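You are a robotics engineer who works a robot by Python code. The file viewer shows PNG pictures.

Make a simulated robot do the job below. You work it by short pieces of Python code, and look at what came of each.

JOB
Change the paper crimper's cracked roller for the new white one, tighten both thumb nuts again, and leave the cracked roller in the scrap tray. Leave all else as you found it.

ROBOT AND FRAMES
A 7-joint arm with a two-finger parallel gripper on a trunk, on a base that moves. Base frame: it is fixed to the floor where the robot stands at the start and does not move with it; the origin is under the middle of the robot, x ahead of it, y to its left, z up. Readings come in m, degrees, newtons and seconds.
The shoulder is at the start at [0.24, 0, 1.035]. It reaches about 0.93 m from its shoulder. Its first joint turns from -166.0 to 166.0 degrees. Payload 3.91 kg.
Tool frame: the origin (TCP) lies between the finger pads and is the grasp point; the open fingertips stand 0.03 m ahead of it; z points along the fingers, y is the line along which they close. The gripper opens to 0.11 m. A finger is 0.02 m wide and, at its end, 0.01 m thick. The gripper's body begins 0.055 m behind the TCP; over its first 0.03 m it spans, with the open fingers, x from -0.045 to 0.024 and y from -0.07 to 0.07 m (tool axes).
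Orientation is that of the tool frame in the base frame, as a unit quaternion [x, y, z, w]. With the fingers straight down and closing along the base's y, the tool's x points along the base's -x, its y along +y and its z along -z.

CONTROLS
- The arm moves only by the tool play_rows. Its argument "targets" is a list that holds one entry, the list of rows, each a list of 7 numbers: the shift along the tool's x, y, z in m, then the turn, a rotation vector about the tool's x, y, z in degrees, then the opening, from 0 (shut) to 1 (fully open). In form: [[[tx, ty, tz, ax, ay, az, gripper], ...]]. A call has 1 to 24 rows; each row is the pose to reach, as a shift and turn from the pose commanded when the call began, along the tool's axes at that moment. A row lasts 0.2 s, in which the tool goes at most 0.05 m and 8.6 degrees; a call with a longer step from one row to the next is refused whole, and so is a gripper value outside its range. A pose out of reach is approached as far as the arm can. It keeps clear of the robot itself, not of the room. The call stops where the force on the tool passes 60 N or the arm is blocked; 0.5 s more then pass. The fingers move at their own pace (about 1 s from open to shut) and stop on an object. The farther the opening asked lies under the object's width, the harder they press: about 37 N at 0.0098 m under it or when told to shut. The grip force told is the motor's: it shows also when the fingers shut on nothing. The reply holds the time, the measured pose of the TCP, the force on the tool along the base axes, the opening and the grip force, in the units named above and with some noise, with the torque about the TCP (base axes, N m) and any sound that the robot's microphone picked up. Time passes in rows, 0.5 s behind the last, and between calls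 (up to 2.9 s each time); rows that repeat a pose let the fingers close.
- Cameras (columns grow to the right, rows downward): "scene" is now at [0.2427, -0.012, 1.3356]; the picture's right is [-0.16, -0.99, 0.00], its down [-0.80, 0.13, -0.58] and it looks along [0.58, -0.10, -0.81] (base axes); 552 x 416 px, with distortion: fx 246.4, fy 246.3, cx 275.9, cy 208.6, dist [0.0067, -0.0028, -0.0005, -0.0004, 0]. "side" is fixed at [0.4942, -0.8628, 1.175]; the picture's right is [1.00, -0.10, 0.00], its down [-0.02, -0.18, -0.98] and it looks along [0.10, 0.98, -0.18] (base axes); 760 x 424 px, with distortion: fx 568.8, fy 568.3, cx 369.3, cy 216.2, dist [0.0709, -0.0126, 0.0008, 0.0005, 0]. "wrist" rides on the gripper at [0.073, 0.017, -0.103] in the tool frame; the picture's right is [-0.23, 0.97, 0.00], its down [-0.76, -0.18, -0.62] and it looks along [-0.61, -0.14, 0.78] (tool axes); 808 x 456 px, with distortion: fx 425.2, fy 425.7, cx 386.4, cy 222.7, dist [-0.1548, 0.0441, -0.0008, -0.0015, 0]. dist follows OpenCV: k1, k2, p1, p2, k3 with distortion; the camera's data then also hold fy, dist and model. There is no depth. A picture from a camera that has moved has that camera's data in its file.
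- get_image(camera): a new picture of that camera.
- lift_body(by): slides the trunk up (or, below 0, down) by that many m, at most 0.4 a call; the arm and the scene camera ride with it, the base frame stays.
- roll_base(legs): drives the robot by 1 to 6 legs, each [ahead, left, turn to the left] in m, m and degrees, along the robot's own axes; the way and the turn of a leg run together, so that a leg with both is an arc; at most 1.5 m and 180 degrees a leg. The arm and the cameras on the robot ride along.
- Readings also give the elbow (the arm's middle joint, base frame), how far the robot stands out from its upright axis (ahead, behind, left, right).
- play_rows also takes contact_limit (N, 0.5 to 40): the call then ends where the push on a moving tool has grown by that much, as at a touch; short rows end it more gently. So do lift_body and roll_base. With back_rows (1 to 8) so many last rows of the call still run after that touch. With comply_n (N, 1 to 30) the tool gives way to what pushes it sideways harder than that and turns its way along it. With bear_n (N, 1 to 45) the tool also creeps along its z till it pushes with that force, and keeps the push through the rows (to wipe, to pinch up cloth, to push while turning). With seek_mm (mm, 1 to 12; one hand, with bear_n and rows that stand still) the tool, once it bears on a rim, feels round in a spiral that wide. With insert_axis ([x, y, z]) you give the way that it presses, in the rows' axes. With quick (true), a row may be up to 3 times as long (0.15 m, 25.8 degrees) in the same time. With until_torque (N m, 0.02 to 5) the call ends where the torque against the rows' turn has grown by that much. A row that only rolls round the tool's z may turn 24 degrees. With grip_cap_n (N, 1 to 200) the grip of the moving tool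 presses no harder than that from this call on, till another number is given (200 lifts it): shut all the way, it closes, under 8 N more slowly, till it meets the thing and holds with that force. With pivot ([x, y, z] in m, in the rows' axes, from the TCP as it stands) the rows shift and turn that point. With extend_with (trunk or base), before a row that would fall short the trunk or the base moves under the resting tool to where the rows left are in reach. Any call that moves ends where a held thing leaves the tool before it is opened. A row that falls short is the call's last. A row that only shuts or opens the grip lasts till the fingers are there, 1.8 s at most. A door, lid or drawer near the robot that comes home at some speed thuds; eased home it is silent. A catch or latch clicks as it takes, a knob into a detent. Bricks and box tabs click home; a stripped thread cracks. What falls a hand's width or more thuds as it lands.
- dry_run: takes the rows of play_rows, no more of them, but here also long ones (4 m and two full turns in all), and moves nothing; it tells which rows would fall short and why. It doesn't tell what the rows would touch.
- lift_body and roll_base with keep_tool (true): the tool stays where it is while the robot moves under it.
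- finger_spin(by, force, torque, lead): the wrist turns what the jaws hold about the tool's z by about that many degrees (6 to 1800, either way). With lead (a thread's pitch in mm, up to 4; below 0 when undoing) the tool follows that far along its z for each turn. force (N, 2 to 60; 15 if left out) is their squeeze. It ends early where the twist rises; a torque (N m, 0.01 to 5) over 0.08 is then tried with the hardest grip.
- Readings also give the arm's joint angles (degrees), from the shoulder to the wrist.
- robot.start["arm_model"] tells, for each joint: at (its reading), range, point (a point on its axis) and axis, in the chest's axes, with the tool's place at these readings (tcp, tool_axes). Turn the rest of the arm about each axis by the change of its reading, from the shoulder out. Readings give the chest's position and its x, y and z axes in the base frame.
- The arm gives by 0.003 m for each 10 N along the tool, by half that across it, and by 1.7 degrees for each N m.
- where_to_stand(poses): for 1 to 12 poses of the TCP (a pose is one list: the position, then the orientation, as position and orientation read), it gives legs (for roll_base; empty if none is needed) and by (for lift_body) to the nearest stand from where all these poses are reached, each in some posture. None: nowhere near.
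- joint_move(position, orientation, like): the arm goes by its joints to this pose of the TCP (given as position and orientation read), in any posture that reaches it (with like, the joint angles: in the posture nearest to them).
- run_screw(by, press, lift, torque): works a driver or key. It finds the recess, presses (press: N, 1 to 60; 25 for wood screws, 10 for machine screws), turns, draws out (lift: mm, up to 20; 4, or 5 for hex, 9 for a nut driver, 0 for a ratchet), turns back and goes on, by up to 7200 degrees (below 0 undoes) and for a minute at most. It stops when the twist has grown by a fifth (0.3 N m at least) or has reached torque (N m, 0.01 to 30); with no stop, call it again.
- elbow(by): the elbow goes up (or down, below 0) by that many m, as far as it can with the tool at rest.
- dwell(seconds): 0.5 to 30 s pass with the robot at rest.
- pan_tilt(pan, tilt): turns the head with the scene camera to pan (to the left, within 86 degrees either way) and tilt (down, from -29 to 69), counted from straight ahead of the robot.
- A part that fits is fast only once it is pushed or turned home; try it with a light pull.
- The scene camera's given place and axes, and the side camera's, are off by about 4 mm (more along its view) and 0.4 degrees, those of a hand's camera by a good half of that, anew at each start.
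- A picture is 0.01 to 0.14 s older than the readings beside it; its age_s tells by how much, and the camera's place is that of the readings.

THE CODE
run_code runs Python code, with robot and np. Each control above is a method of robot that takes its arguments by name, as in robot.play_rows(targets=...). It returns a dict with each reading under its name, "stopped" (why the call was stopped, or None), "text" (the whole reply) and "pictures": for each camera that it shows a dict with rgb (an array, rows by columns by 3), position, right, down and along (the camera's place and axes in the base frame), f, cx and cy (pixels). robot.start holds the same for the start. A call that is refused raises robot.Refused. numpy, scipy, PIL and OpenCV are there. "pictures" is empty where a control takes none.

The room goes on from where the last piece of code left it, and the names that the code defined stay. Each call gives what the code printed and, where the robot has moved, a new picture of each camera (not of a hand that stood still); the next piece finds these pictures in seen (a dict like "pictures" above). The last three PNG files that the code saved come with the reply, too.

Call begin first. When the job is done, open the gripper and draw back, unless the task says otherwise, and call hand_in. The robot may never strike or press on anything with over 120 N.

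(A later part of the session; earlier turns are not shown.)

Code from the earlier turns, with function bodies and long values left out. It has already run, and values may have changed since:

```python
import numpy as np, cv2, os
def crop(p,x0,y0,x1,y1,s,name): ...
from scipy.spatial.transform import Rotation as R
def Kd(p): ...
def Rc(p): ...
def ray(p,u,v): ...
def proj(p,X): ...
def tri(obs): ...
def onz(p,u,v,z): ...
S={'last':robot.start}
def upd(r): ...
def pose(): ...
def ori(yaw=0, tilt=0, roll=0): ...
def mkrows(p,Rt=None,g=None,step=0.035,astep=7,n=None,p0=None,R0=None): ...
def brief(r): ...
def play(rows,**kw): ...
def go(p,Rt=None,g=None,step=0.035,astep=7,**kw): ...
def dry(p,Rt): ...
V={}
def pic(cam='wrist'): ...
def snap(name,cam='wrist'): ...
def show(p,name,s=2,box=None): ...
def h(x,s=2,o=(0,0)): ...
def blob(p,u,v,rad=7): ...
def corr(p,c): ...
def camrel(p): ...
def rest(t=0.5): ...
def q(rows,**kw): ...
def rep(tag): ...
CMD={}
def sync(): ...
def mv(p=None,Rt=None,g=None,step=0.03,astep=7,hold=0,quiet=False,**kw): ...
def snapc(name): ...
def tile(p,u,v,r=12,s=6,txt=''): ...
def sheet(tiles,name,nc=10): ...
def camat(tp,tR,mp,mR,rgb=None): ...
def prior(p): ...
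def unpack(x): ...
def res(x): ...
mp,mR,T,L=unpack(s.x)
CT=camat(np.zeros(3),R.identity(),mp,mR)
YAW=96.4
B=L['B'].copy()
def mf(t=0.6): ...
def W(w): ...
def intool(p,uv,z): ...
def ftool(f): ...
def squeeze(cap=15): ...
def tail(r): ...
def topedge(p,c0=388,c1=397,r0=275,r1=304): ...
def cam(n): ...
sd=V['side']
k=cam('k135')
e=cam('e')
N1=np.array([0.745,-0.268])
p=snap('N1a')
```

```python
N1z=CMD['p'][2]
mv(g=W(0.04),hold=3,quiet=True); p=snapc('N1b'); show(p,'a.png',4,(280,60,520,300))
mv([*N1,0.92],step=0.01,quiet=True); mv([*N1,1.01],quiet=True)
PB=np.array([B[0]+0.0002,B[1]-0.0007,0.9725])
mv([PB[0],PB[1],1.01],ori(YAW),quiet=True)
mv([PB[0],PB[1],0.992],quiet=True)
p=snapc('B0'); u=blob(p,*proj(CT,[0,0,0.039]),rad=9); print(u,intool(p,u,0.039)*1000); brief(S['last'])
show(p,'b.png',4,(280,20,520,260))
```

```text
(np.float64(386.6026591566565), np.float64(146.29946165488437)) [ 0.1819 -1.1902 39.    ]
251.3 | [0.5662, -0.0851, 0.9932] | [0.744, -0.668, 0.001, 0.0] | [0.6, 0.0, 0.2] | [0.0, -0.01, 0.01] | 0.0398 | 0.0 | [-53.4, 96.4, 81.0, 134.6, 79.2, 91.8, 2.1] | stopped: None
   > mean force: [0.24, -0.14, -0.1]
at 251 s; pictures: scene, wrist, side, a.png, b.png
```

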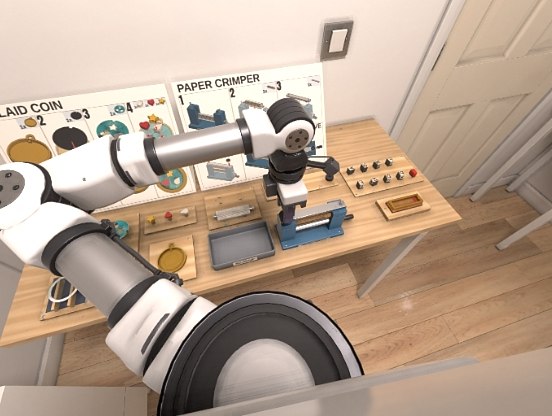

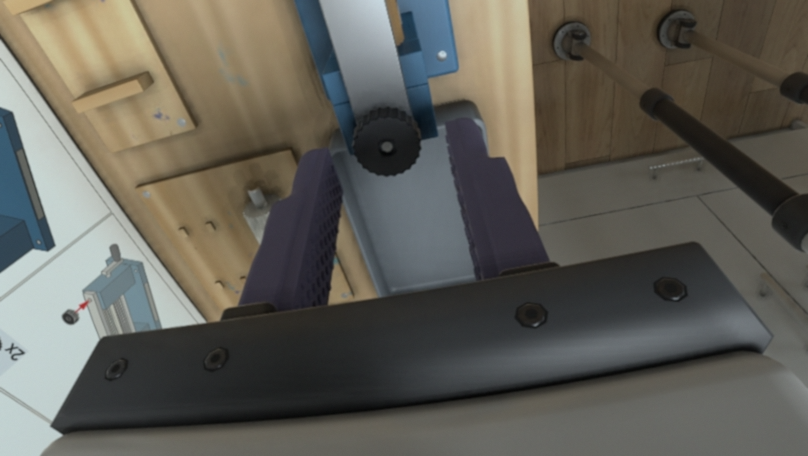

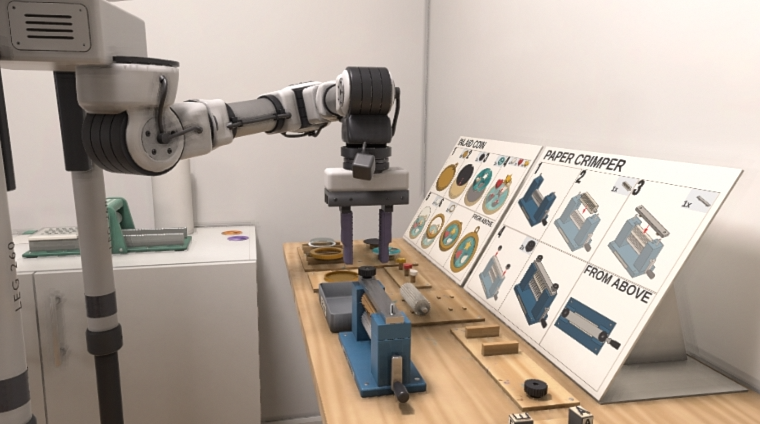

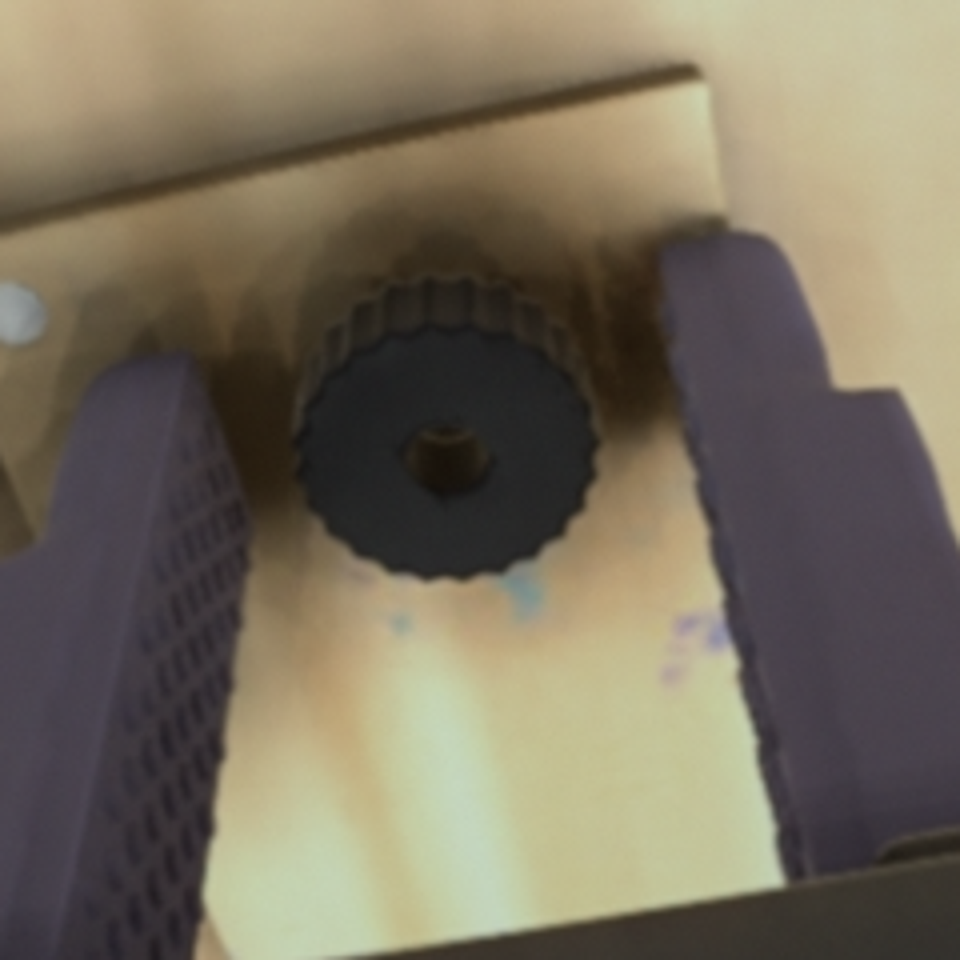

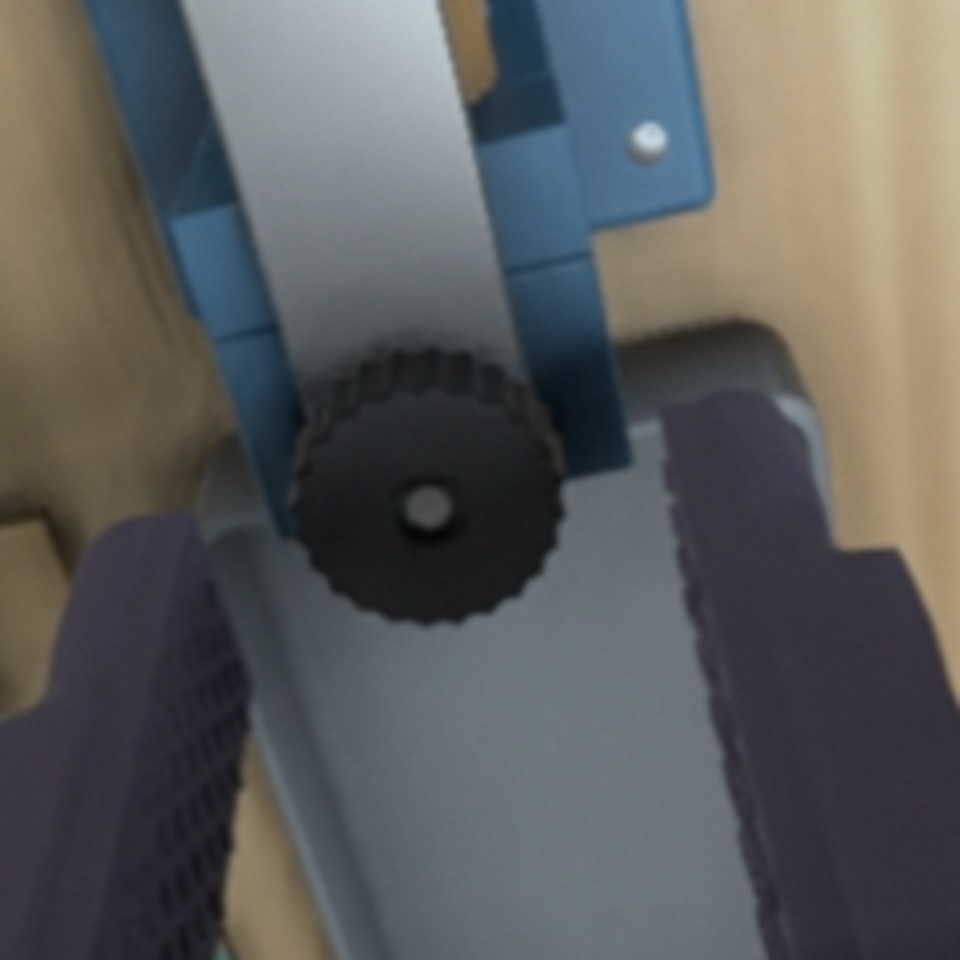

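```python
UREF=(391.5,173.0)
def servo(find,ref,z,n=3,tol=0.0003,name='sv'):
    for i in range(n):
        p=snapc(name); u=find(p); d=intool(p,u,z)-intool(p,ref,z); print('px',np.round(u,1),'off mm',np.round(d*1000,2),S['last']['position'])
        if np.linalg.norm(d)<tol: break
        mv(CMD['p']+CMD['R'].apply(d),quiet=True)
    return p
mv(CMD['p']+CMD['R'].apply([0,-0.0014,0]),quiet=True)
mv([*CMD['p'][:2],0.9728],step=0.005,contact_limit=5)
p=servo(lambda p:blob(p,*UREF,rad=9),UREF,0.0205)
squeeze(15); mv(g=W(0.036),hold=2,quiet=True)
mv(Rt=ori(YAW+90),quiet=True); p=snapc('B2'); print(blob(p,*UREF,rad=9))
squeeze(15); p=snapc('B3'); print(blob(p,*UREF,rad=9)); mv(g=W(0.036),hold=2,quiet=True)
mv(Rt=ori(YAW),quiet=True); p=snapc('B4'); print(blob(p,*UREF,rad=9),CMD['p'])
show(p,'a.png',4,(280,60,520,300)); show(snap('s','side'),'b.png',8,(325,230,415,330))
```

```text
253.1 | [0.5684, -0.086, 0.9743] | [0.744, -0.668, 0.001, 0.0] | [-0.3, -0.1, -0.2] | [0.0, 0.01, -0.01] | 0.0398 | 0.0 | [-53.1, 95.3, 84.1, 134.7, 82.2, 90.4, 2.0] | stopped: None
   > joints allow a turn about the tool's z of: [170.0, -180.0]
   reading-cmd mm [-1.1 -0.   1.5] deg [-0.08 -0.09 -0.24]
px [393.4 175.5] off mm [-1.13  0.41  0.  ] [0.5685, -0.0859, 0.9742]
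px [393.7 173. ] off mm [-0.17  0.74  0.  ] [0.5685, -0.0865, 0.973]
px [390.6 172.9] off mm [ 0.09 -0.28  0.  ] [0.5684, -0.0857, 0.9746]
width 0.0241 grip 13.4 F tool [-0.02 -0.45 -0.11] F base [0.45 0.07 0.11] T [0.02, 0.03, 0.03] [0.5673, -0.0854, 0.9726]
(np.float64(393.75539892988377), np.float64(173.4863441992393))
width 0.0251 grip 13.1 F tool [-0.81  3.05  0.25] F base [-0.47 -3.12 -0.25] T [0.01, -0.02, -0.01] [0.5678, -0.0844, 0.9732]
(np.float64(392.03828729281764), np.float64(174.08190607734807))
(np.float64(390.1646859083192), np.float64(172.3866213921902)) [ 0.5682 -0.0848  0.9728]
at 271 s; pictures: scene, wrist, side, a.png, b.png
```

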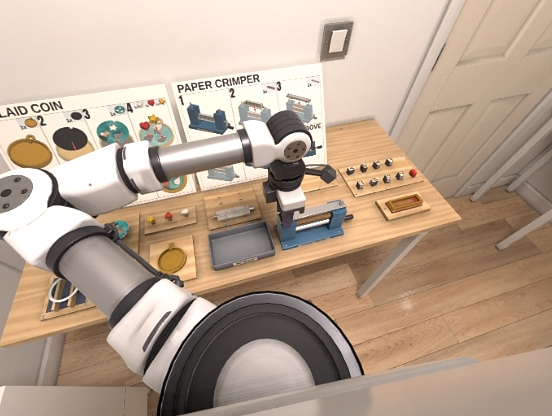

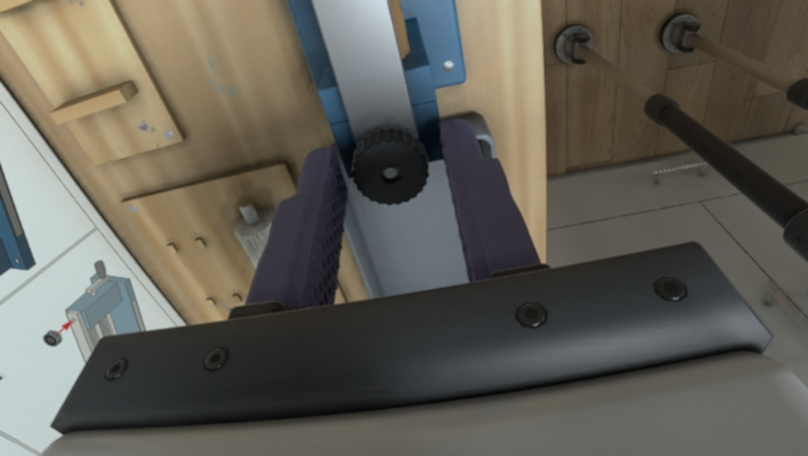

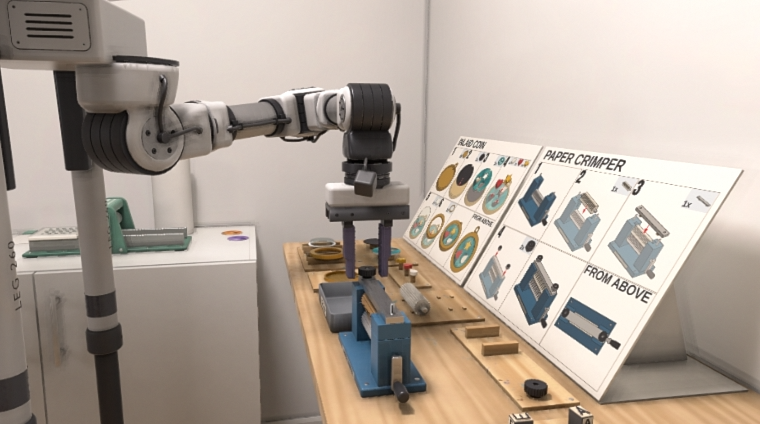

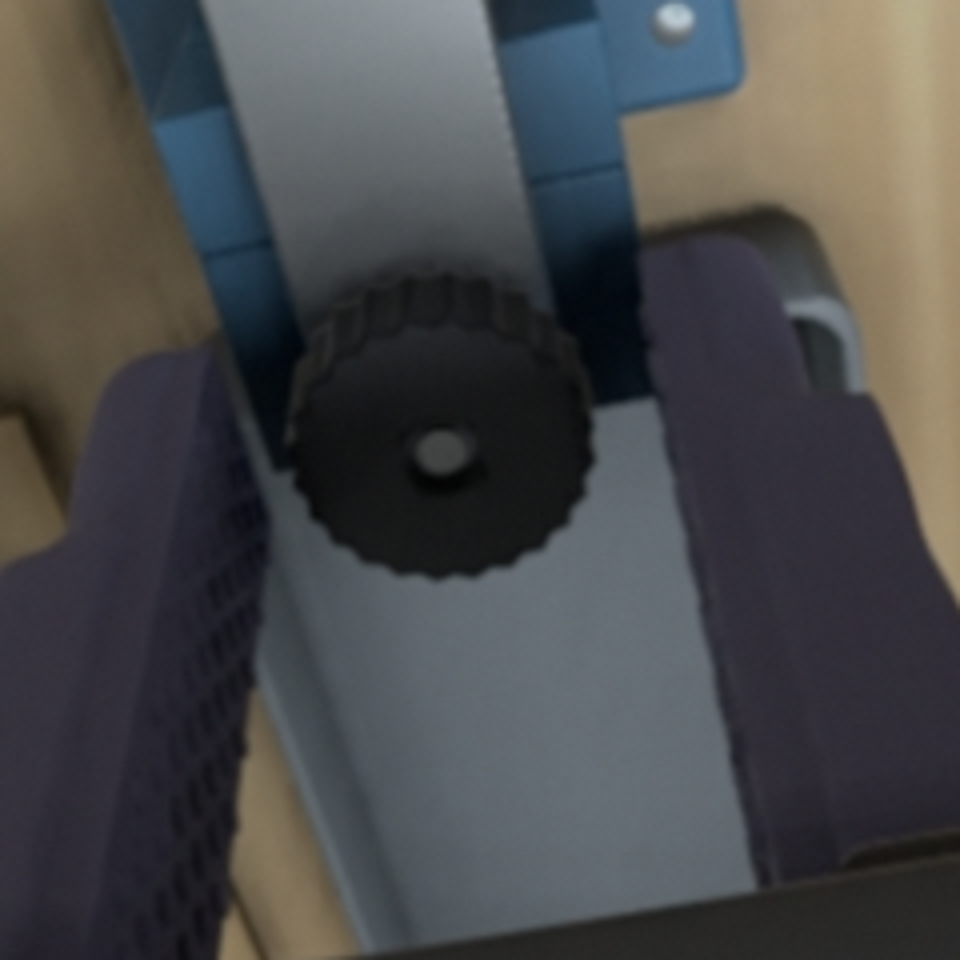

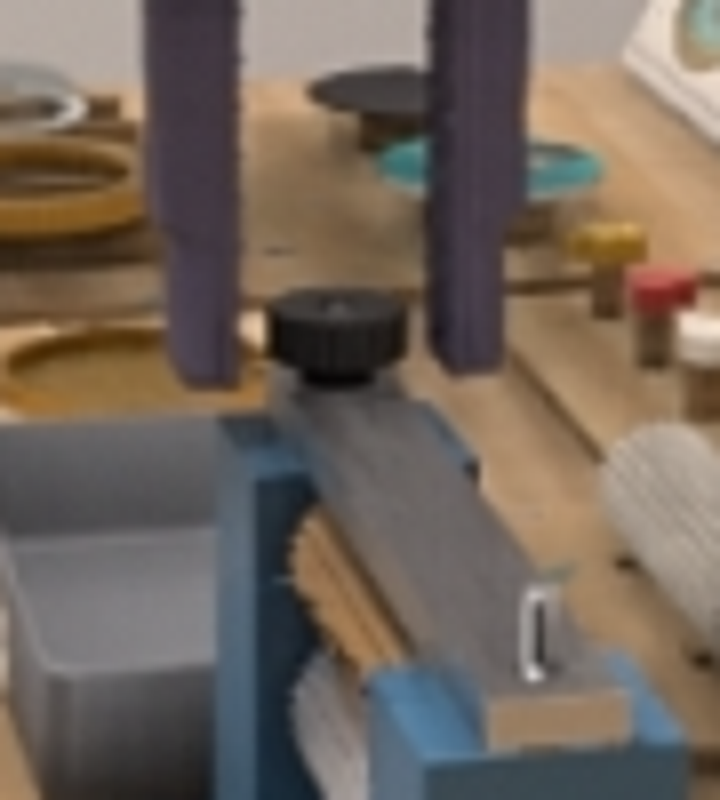

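```python
PB=CMD['p']+[0.0002,-0.0005,0]
mv(PB,quiet=True); squeeze(200)
for k in range(6):
    r=mv(Rt=CMD['R']*R.from_euler('z',-4,degrees=True),quiet=True)
    print(k,r['wrist_torque'],r['force'],r['gripper_width'])
mv(g=W(0.034),hold=2,quiet=True); mv(PB,ori(YAW),quiet=True)
r=upd(robot.finger_spin(by=-1080,force=15,lead=-1.0)); tail(r)
rest(); p=snap('B5'); show(p,'a.png',4,(280,60,520,300)); show(snap('s','side'),'b.png',8,(325,230,415,330))
```

```text
width 0.0238 grip 37.1 F tool [-0.21 -0.02 -0.19] F base [0.   0.21 0.19] T [0.0, 0.04, -0.01] [0.569, -0.0865, 0.972]
0 [0.03, 0.02, -0.11] [-1.1, 0.3, 0.2] 0.0238
1 [0.06, 0.0, -0.09] [-0.1, -0.5, -0.4] 0.0238
2 [0.04, 0.01, -0.09] [0.2, 0.0, 1.1] 0.0238
3 [0.04, 0.0, -0.12] [0.1, 0.3, -0.1] 0.0238
4 [0.04, -0.01, -0.08] [0.4, 1.0, 0.2] 0.0238
5 [-0.01, 0.01, -0.06] [0.4, 0.8, -0.5] 0.0238
352.4 | [0.5687, -0.0832, 0.9761] | [0.782, 0.623, 0.003, -0.006] | [1.2, -0.1, -0.7] | [-0.02, 0.01, 0.02] | 0.0399 | 0.0 | [-52.7, 122.1, 96.2, 134.7, 69.7, 64.7, -152.4] | stopped: None
   > mean force: [0.03, -0.17, 0.05]
   > fingers rolled: -1060.0
   > strokes: 7
at 353 s; pictures: scene, wrist, side, a.png, b.png
```

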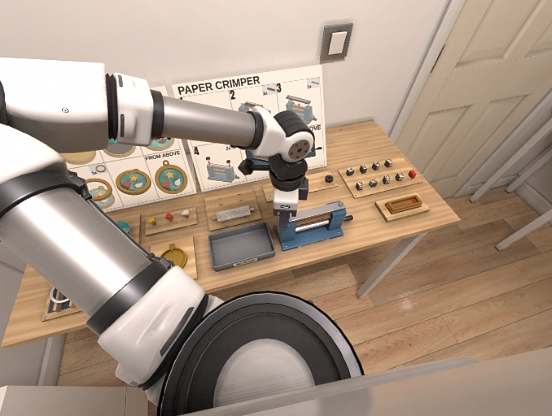

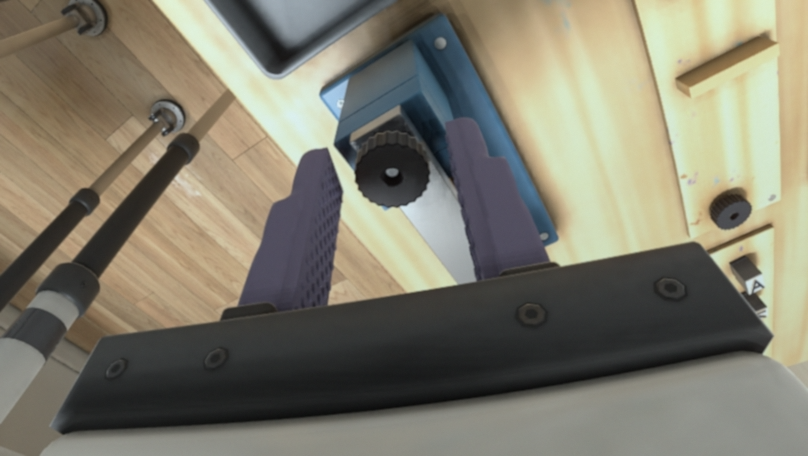

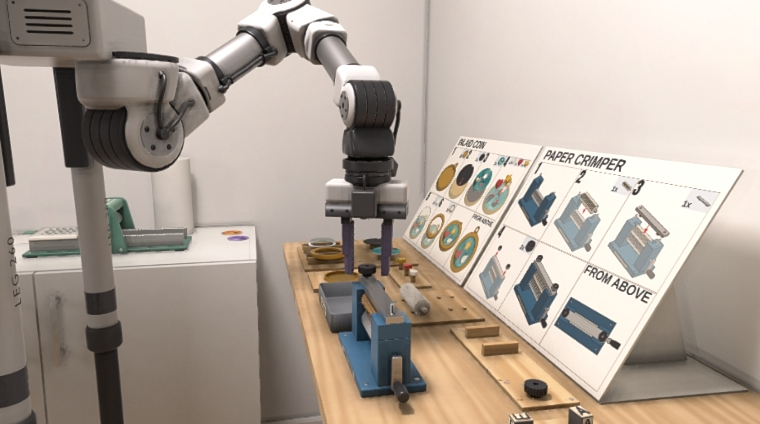

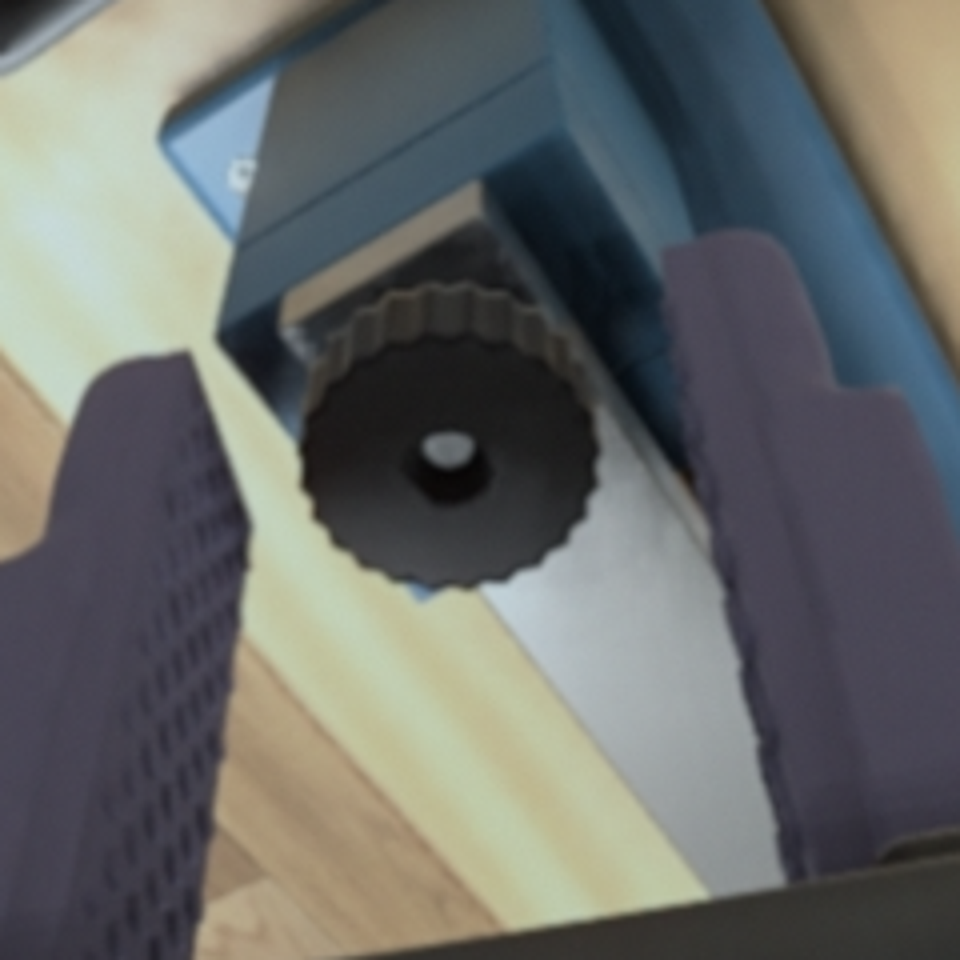

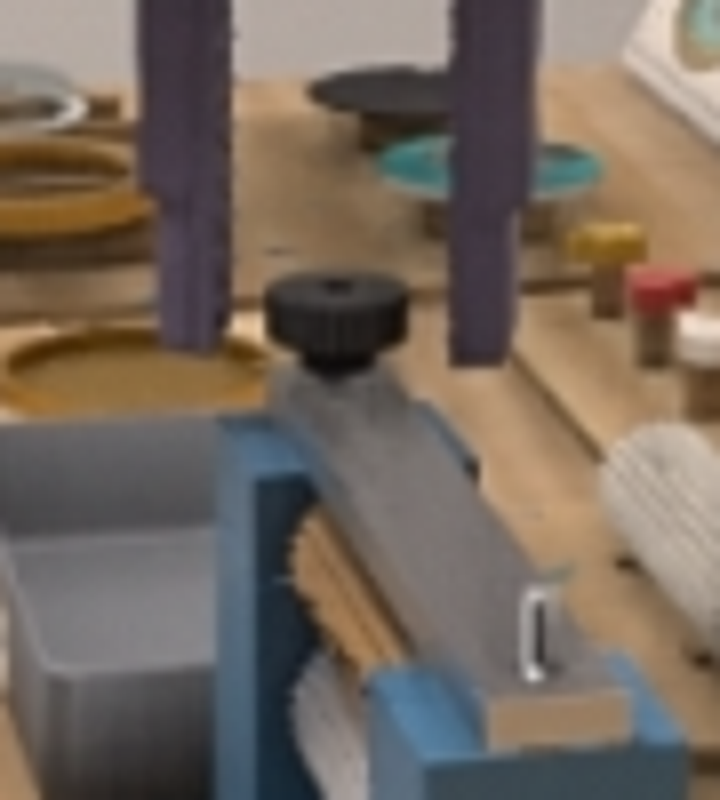

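```python
sync(); S['g']=W(0.04)
def yawof(Rt):
    x=Rt.apply([-1,0,0]); return np.degrees(np.arctan2(x[1],x[0]))%360
print(yawof(CMD['R']))
mv([0.5685,-0.0853,0.976],ori(180),quiet=True)
mv([0.5685,-0.0853,0.976],ori(YAW))
def hole(p,u,v,rad=13):
    qq=dict(rgb=255-p['rgb']); return blob(qq,u,v,rad)
p=snapc('B6'); show(p,'c.png',4,(280,60,520,300))
```

```text
257.0849558908044
358.9 | [0.569, -0.087, 0.9763] | [0.745, -0.667, 0.002, -0.002] | [-0.4, -1.2, 1.2] | [-0.02, 0.03, 0.02] | 0.0399 | 0.0 | [-53.2, 97.7, 86.0, 135.0, 82.0, 87.3, 1.8] | stopped: None
   > joints allow a turn about the tool's z of: [170.0, -180.0]
   reading-cmd mm [ 0.5 -1.7  0.3] deg [ 0.02 -0.32 -0.08]
at 359 s; pictures: scene, wrist, side, c.png
```

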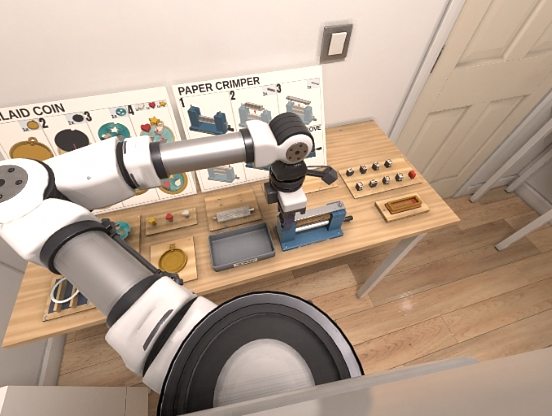

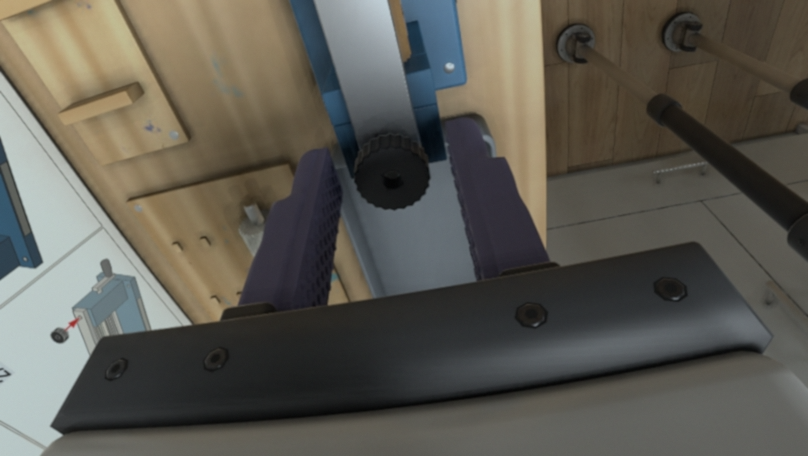

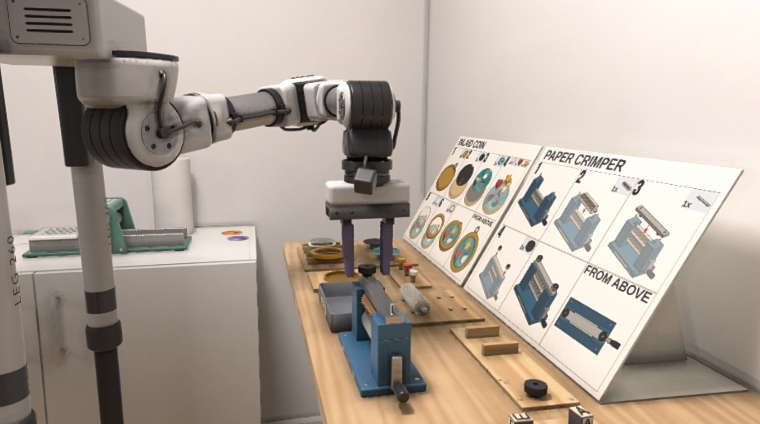

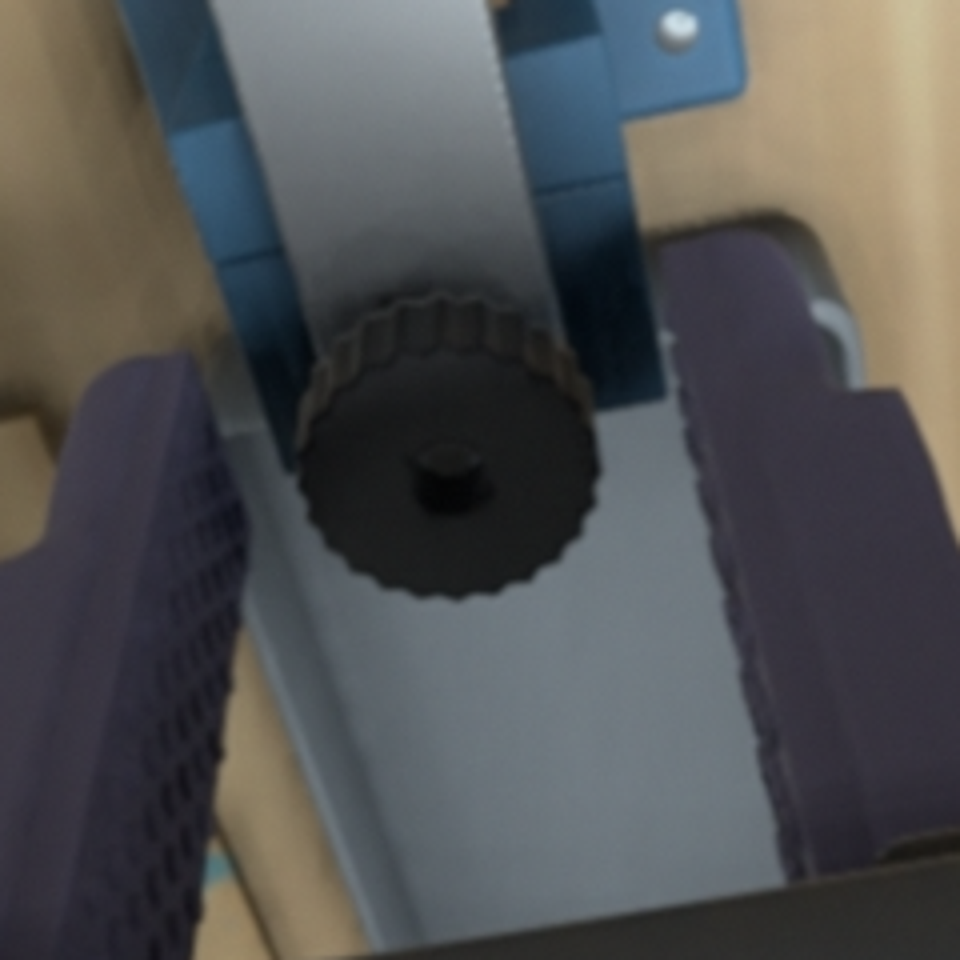

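```python
mv(CMD['p']+CMD['R'].apply([-0.0017,0,0]),quiet=True)
r=upd(robot.finger_spin(by=-1080,force=15,lead=-1.0)); tail(r)
rest(); p=snap('B7'); show(p,'a.png',4,(280,60,520,300)); show(snap('s','side'),'b.png',8,(325,230,415,330))
```

```text
393.5 | [0.5684, -0.0867, 0.9827] | [0.787, 0.617, 0.001, -0.003] | [0.3, 0.1, 0.5] | [0.0, 0.01, 0.01] | 0.0244 | 13.5 | [-54.1, 111.7, 90.1, 134.7, 74.2, 75.2, -154.7] | stopped: it has come off its thread and is still held
   > fingers rolled: -520.0
   > strokes: 4
   > stopped: it has come off its thread and is still held
at 394 s; pictures: scene, wrist, side, a.png, b.png
```

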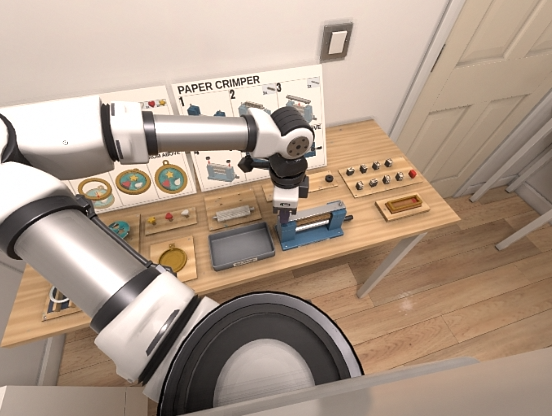

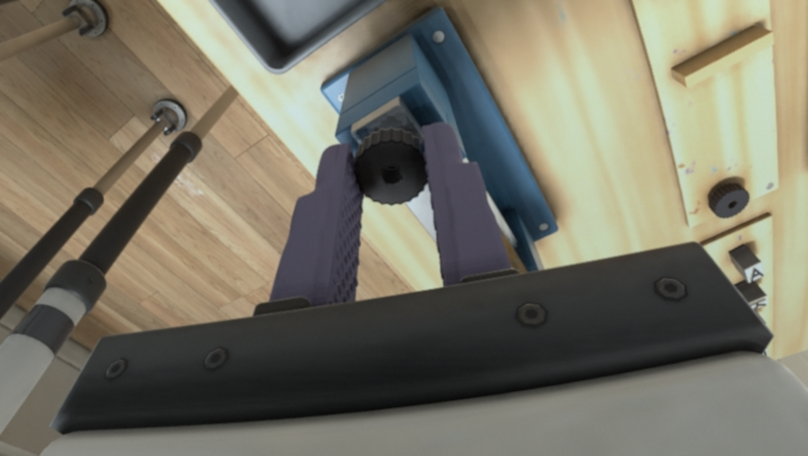

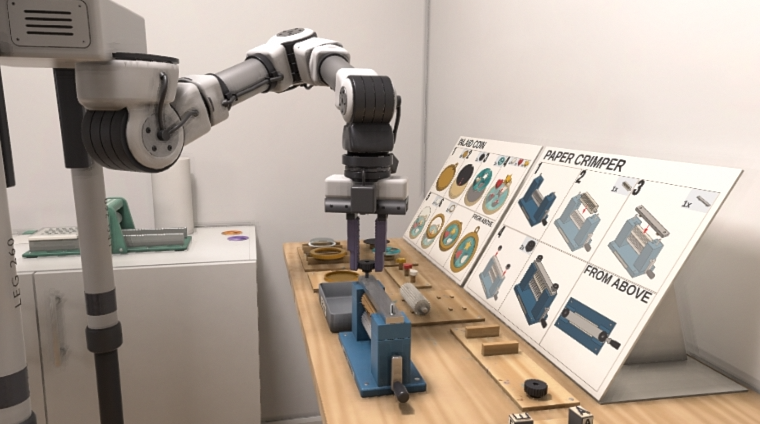

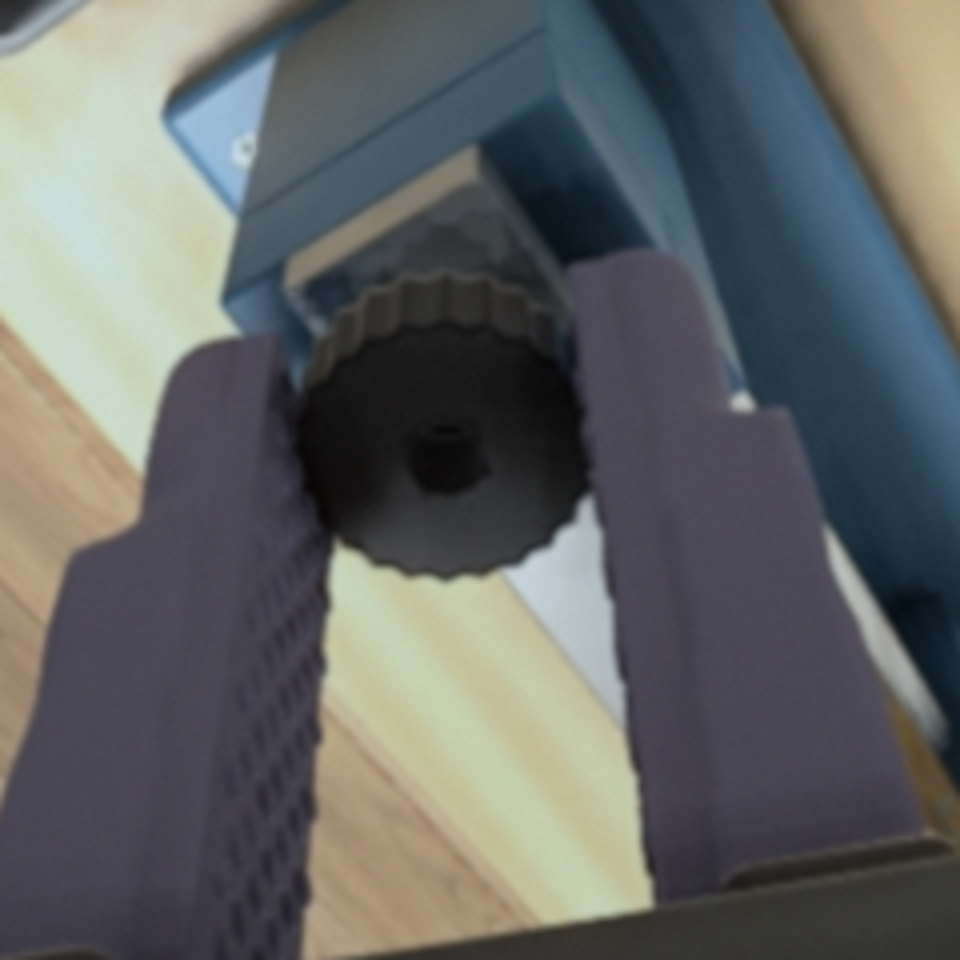

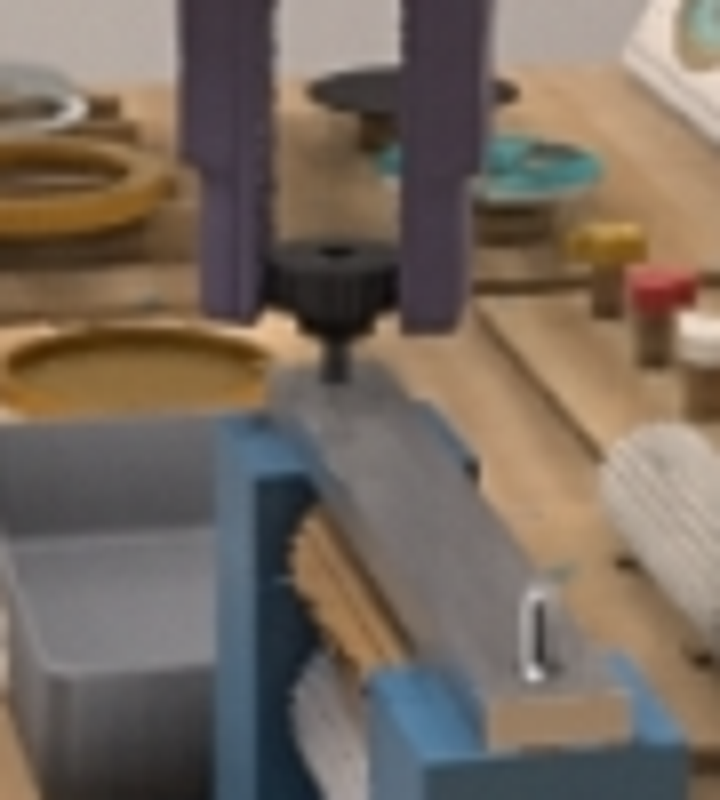

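```python
sync(); S['g']=0.0
mv(CMD['p']+[0,0,0.02],step=0.002,contact_limit=6,grip_cap_n=20)
mv([0.5685,-0.0853,1.01],ori(175),quiet=True)
mv([0.5685,-0.0853,1.01],ori(YAW))
p=snapc('B9'); show(p,'c.png',4,(280,20,520,260))
N2=np.array([0.742,-0.234])
mv([*N2,1.0],quiet=True)
mv([*N2,0.90],quiet=True); p=snapc('N2pre')
r=mv([*N2,0.878],step=0.001,contact_limit=2.0); print(mf())
p=snap('N2a'); show(p,'a.png',4,(280,20,520,260))
show(snap('s','side'),'b.png',6,(460,310,600,424))
```

```text
396.9 | [0.5674, -0.0859, 1.004] | [0.787, 0.617, 0.001, -0.003] | [-0.4, -0.5, 0.2] | [0.01, -0.02, 0.03] | 0.0241 | 20.0 | [-54.5, 109.0, 85.5, 134.1, 73.1, 80.3, -155.1] | stopped: None
   > joints allow a turn about the tool's z of: [330.0, -20.0]
   reading-cmd mm [-1.   0.8  1.3] deg [0. 0. 0.]
402.3 | [0.5679, -0.0839, 1.0112] | [0.745, -0.667, 0.003, 0.0] | [-0.2, -0.2, -0.1] | [-0.01, 0.01, 0.01] | 0.0241 | 19.3 | [-52.9, 92.9, 78.0, 134.2, 79.7, 96.2, 1.5] | stopped: None
   > joints allow a turn about the tool's z of: [170.0, -180.0]
   reading-cmd mm [-0.6  1.4  1.2] deg [-0.23 -0.26 -0.08]
411.4 | [0.7411, -0.2338, 0.882] | [0.745, -0.667, 0.001, 0.0] | [0.3, -0.1, -0.1] | [0.02, 0.02, 0.03] | 0.0241 | 19.4 | [-20.8, 87.2, 93.7, 91.2, 92.9, 86.2, 12.9] | stopped: stopped in row 22: the force on the tool changed by as much as was asked; the commanded pose now lies on the row's line, as far along as the tool got
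   > joints allow a turn about the tool's z of: [150.0, -180.0]
   > stopped in row 22: the force on the tool changed by as much as was asked; the commanded pose now lies on the row's line, as far along as the tool got
   reading-cmd mm [0. 0. 0.] deg [0. 0. 0.]
[-0.07 -0.14  0.37]
at 412 s; pictures: scene, wrist, side, c.png, a.png, b.png
```

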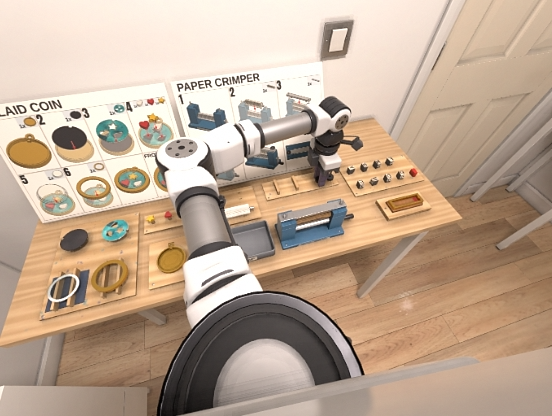

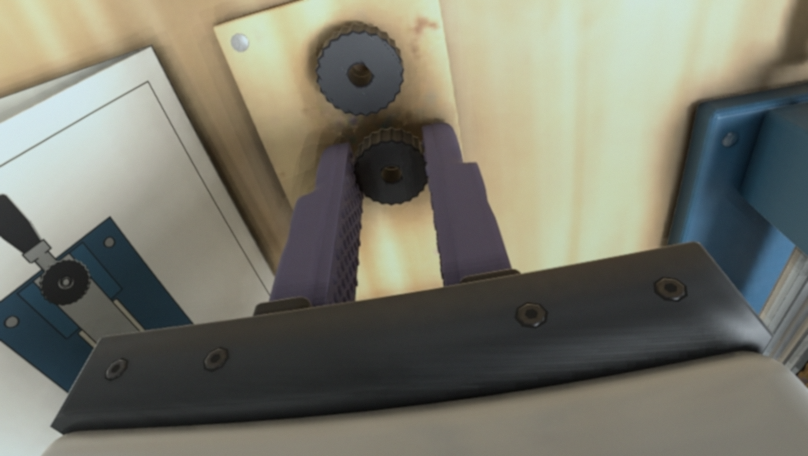

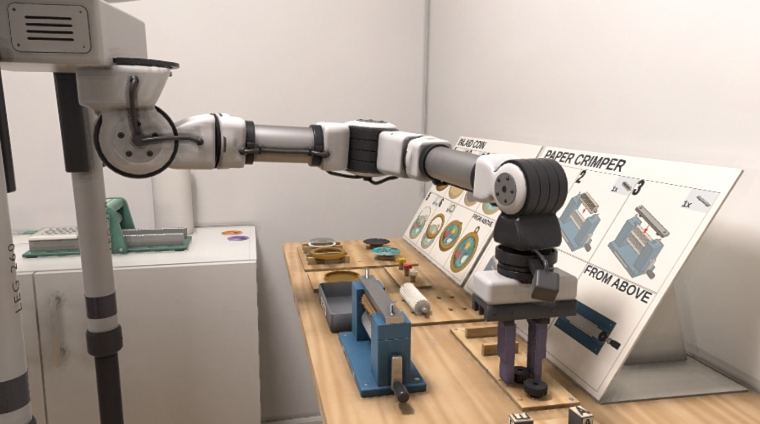

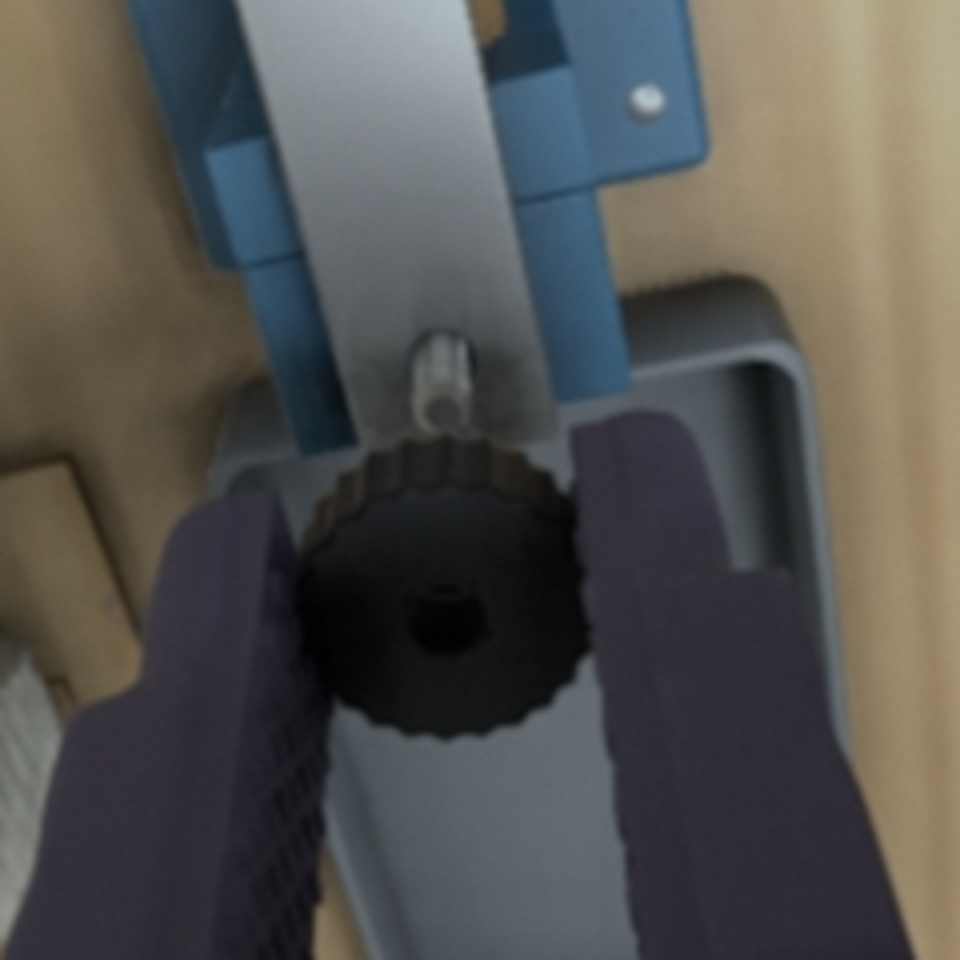

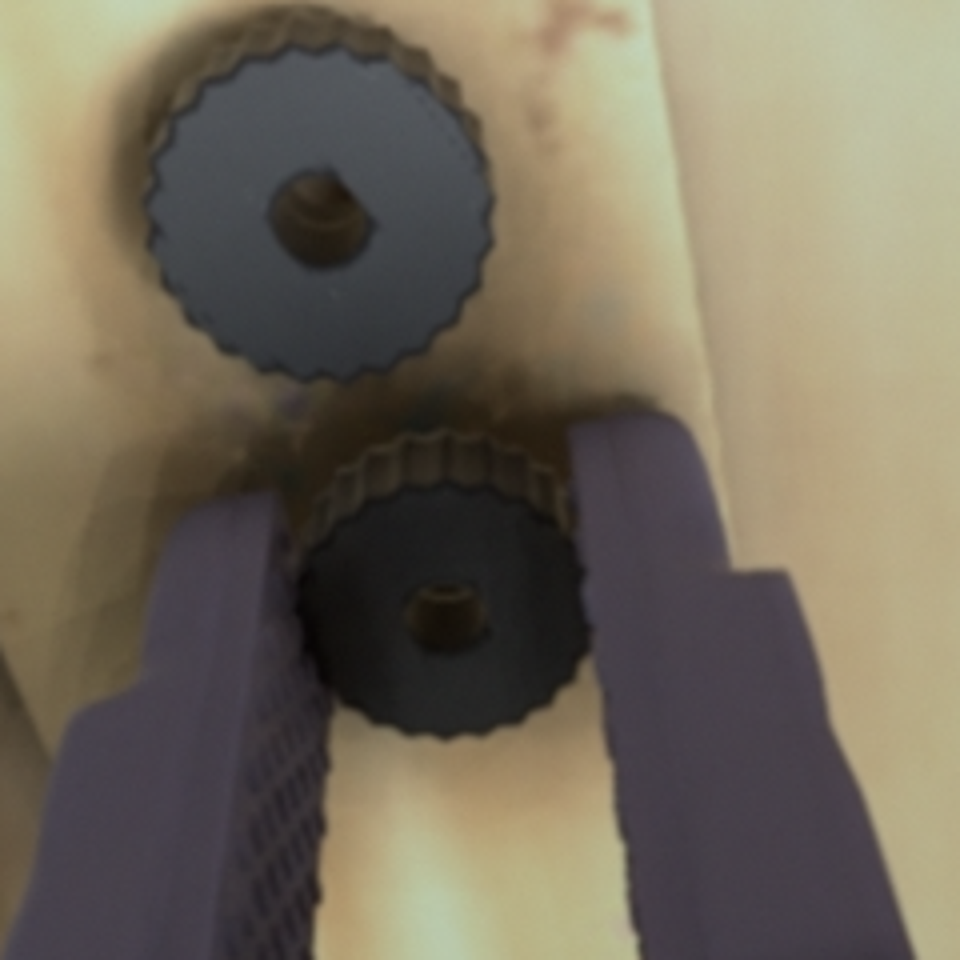

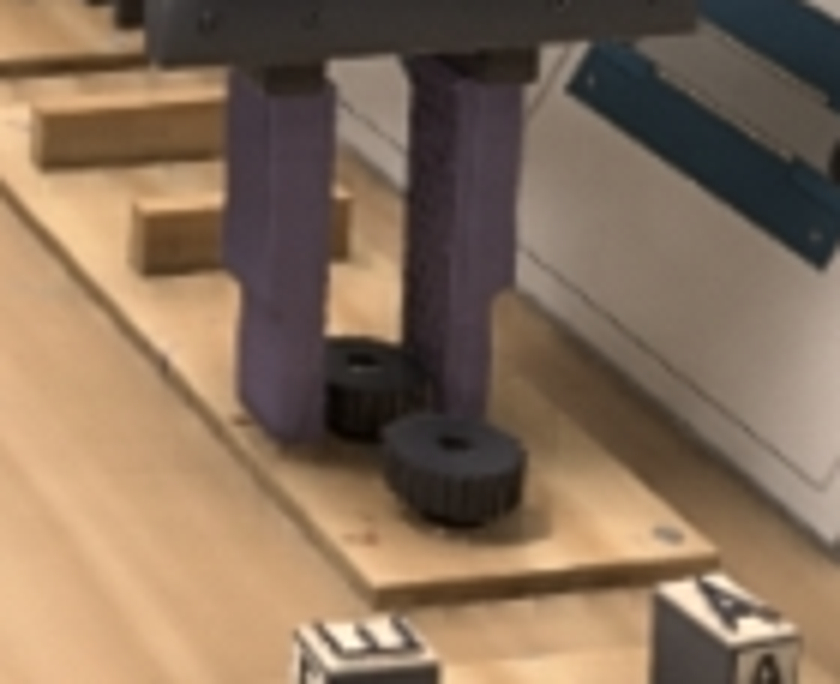

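```python
N2z=CMD['p'][2]
mv(g=W(0.04),hold=3,quiet=True); p=snapc('N2b')
mv([*N2,0.92],step=0.01,quiet=True); mv([*N2,1.01],quiet=True)
sync()
M=np.array([0.5763,-0.1592])
mv([*M,1.01],ori(YAW),quiet=True)
p=snapc('bar_hi'); show(p,'a.png',2)
mv([*M,0.975],quiet=True)
p=snapc('bar_mid'); show(p,'b.png',3,(230,0,560,310)); brief(S['last'])
show(snap('s','side'),'c.png',8,(335,240,435,350))
```

```text
420.6 | [0.5754, -0.1592, 0.9761] | [0.745, -0.667, 0.0, 0.0] | [0.9, 0.3, 0.1] | [-0.02, -0.02, 0.02] | 0.0401 | 0.2 | [-39.4, 93.1, 84.1, 129.0, 83.9, 92.5, -6.4] | stopped: None
   > mean force: [0.1, 0.17, -0.01]
at 421 s; pictures: scene, wrist, side, a.png, b.png, c.png
```

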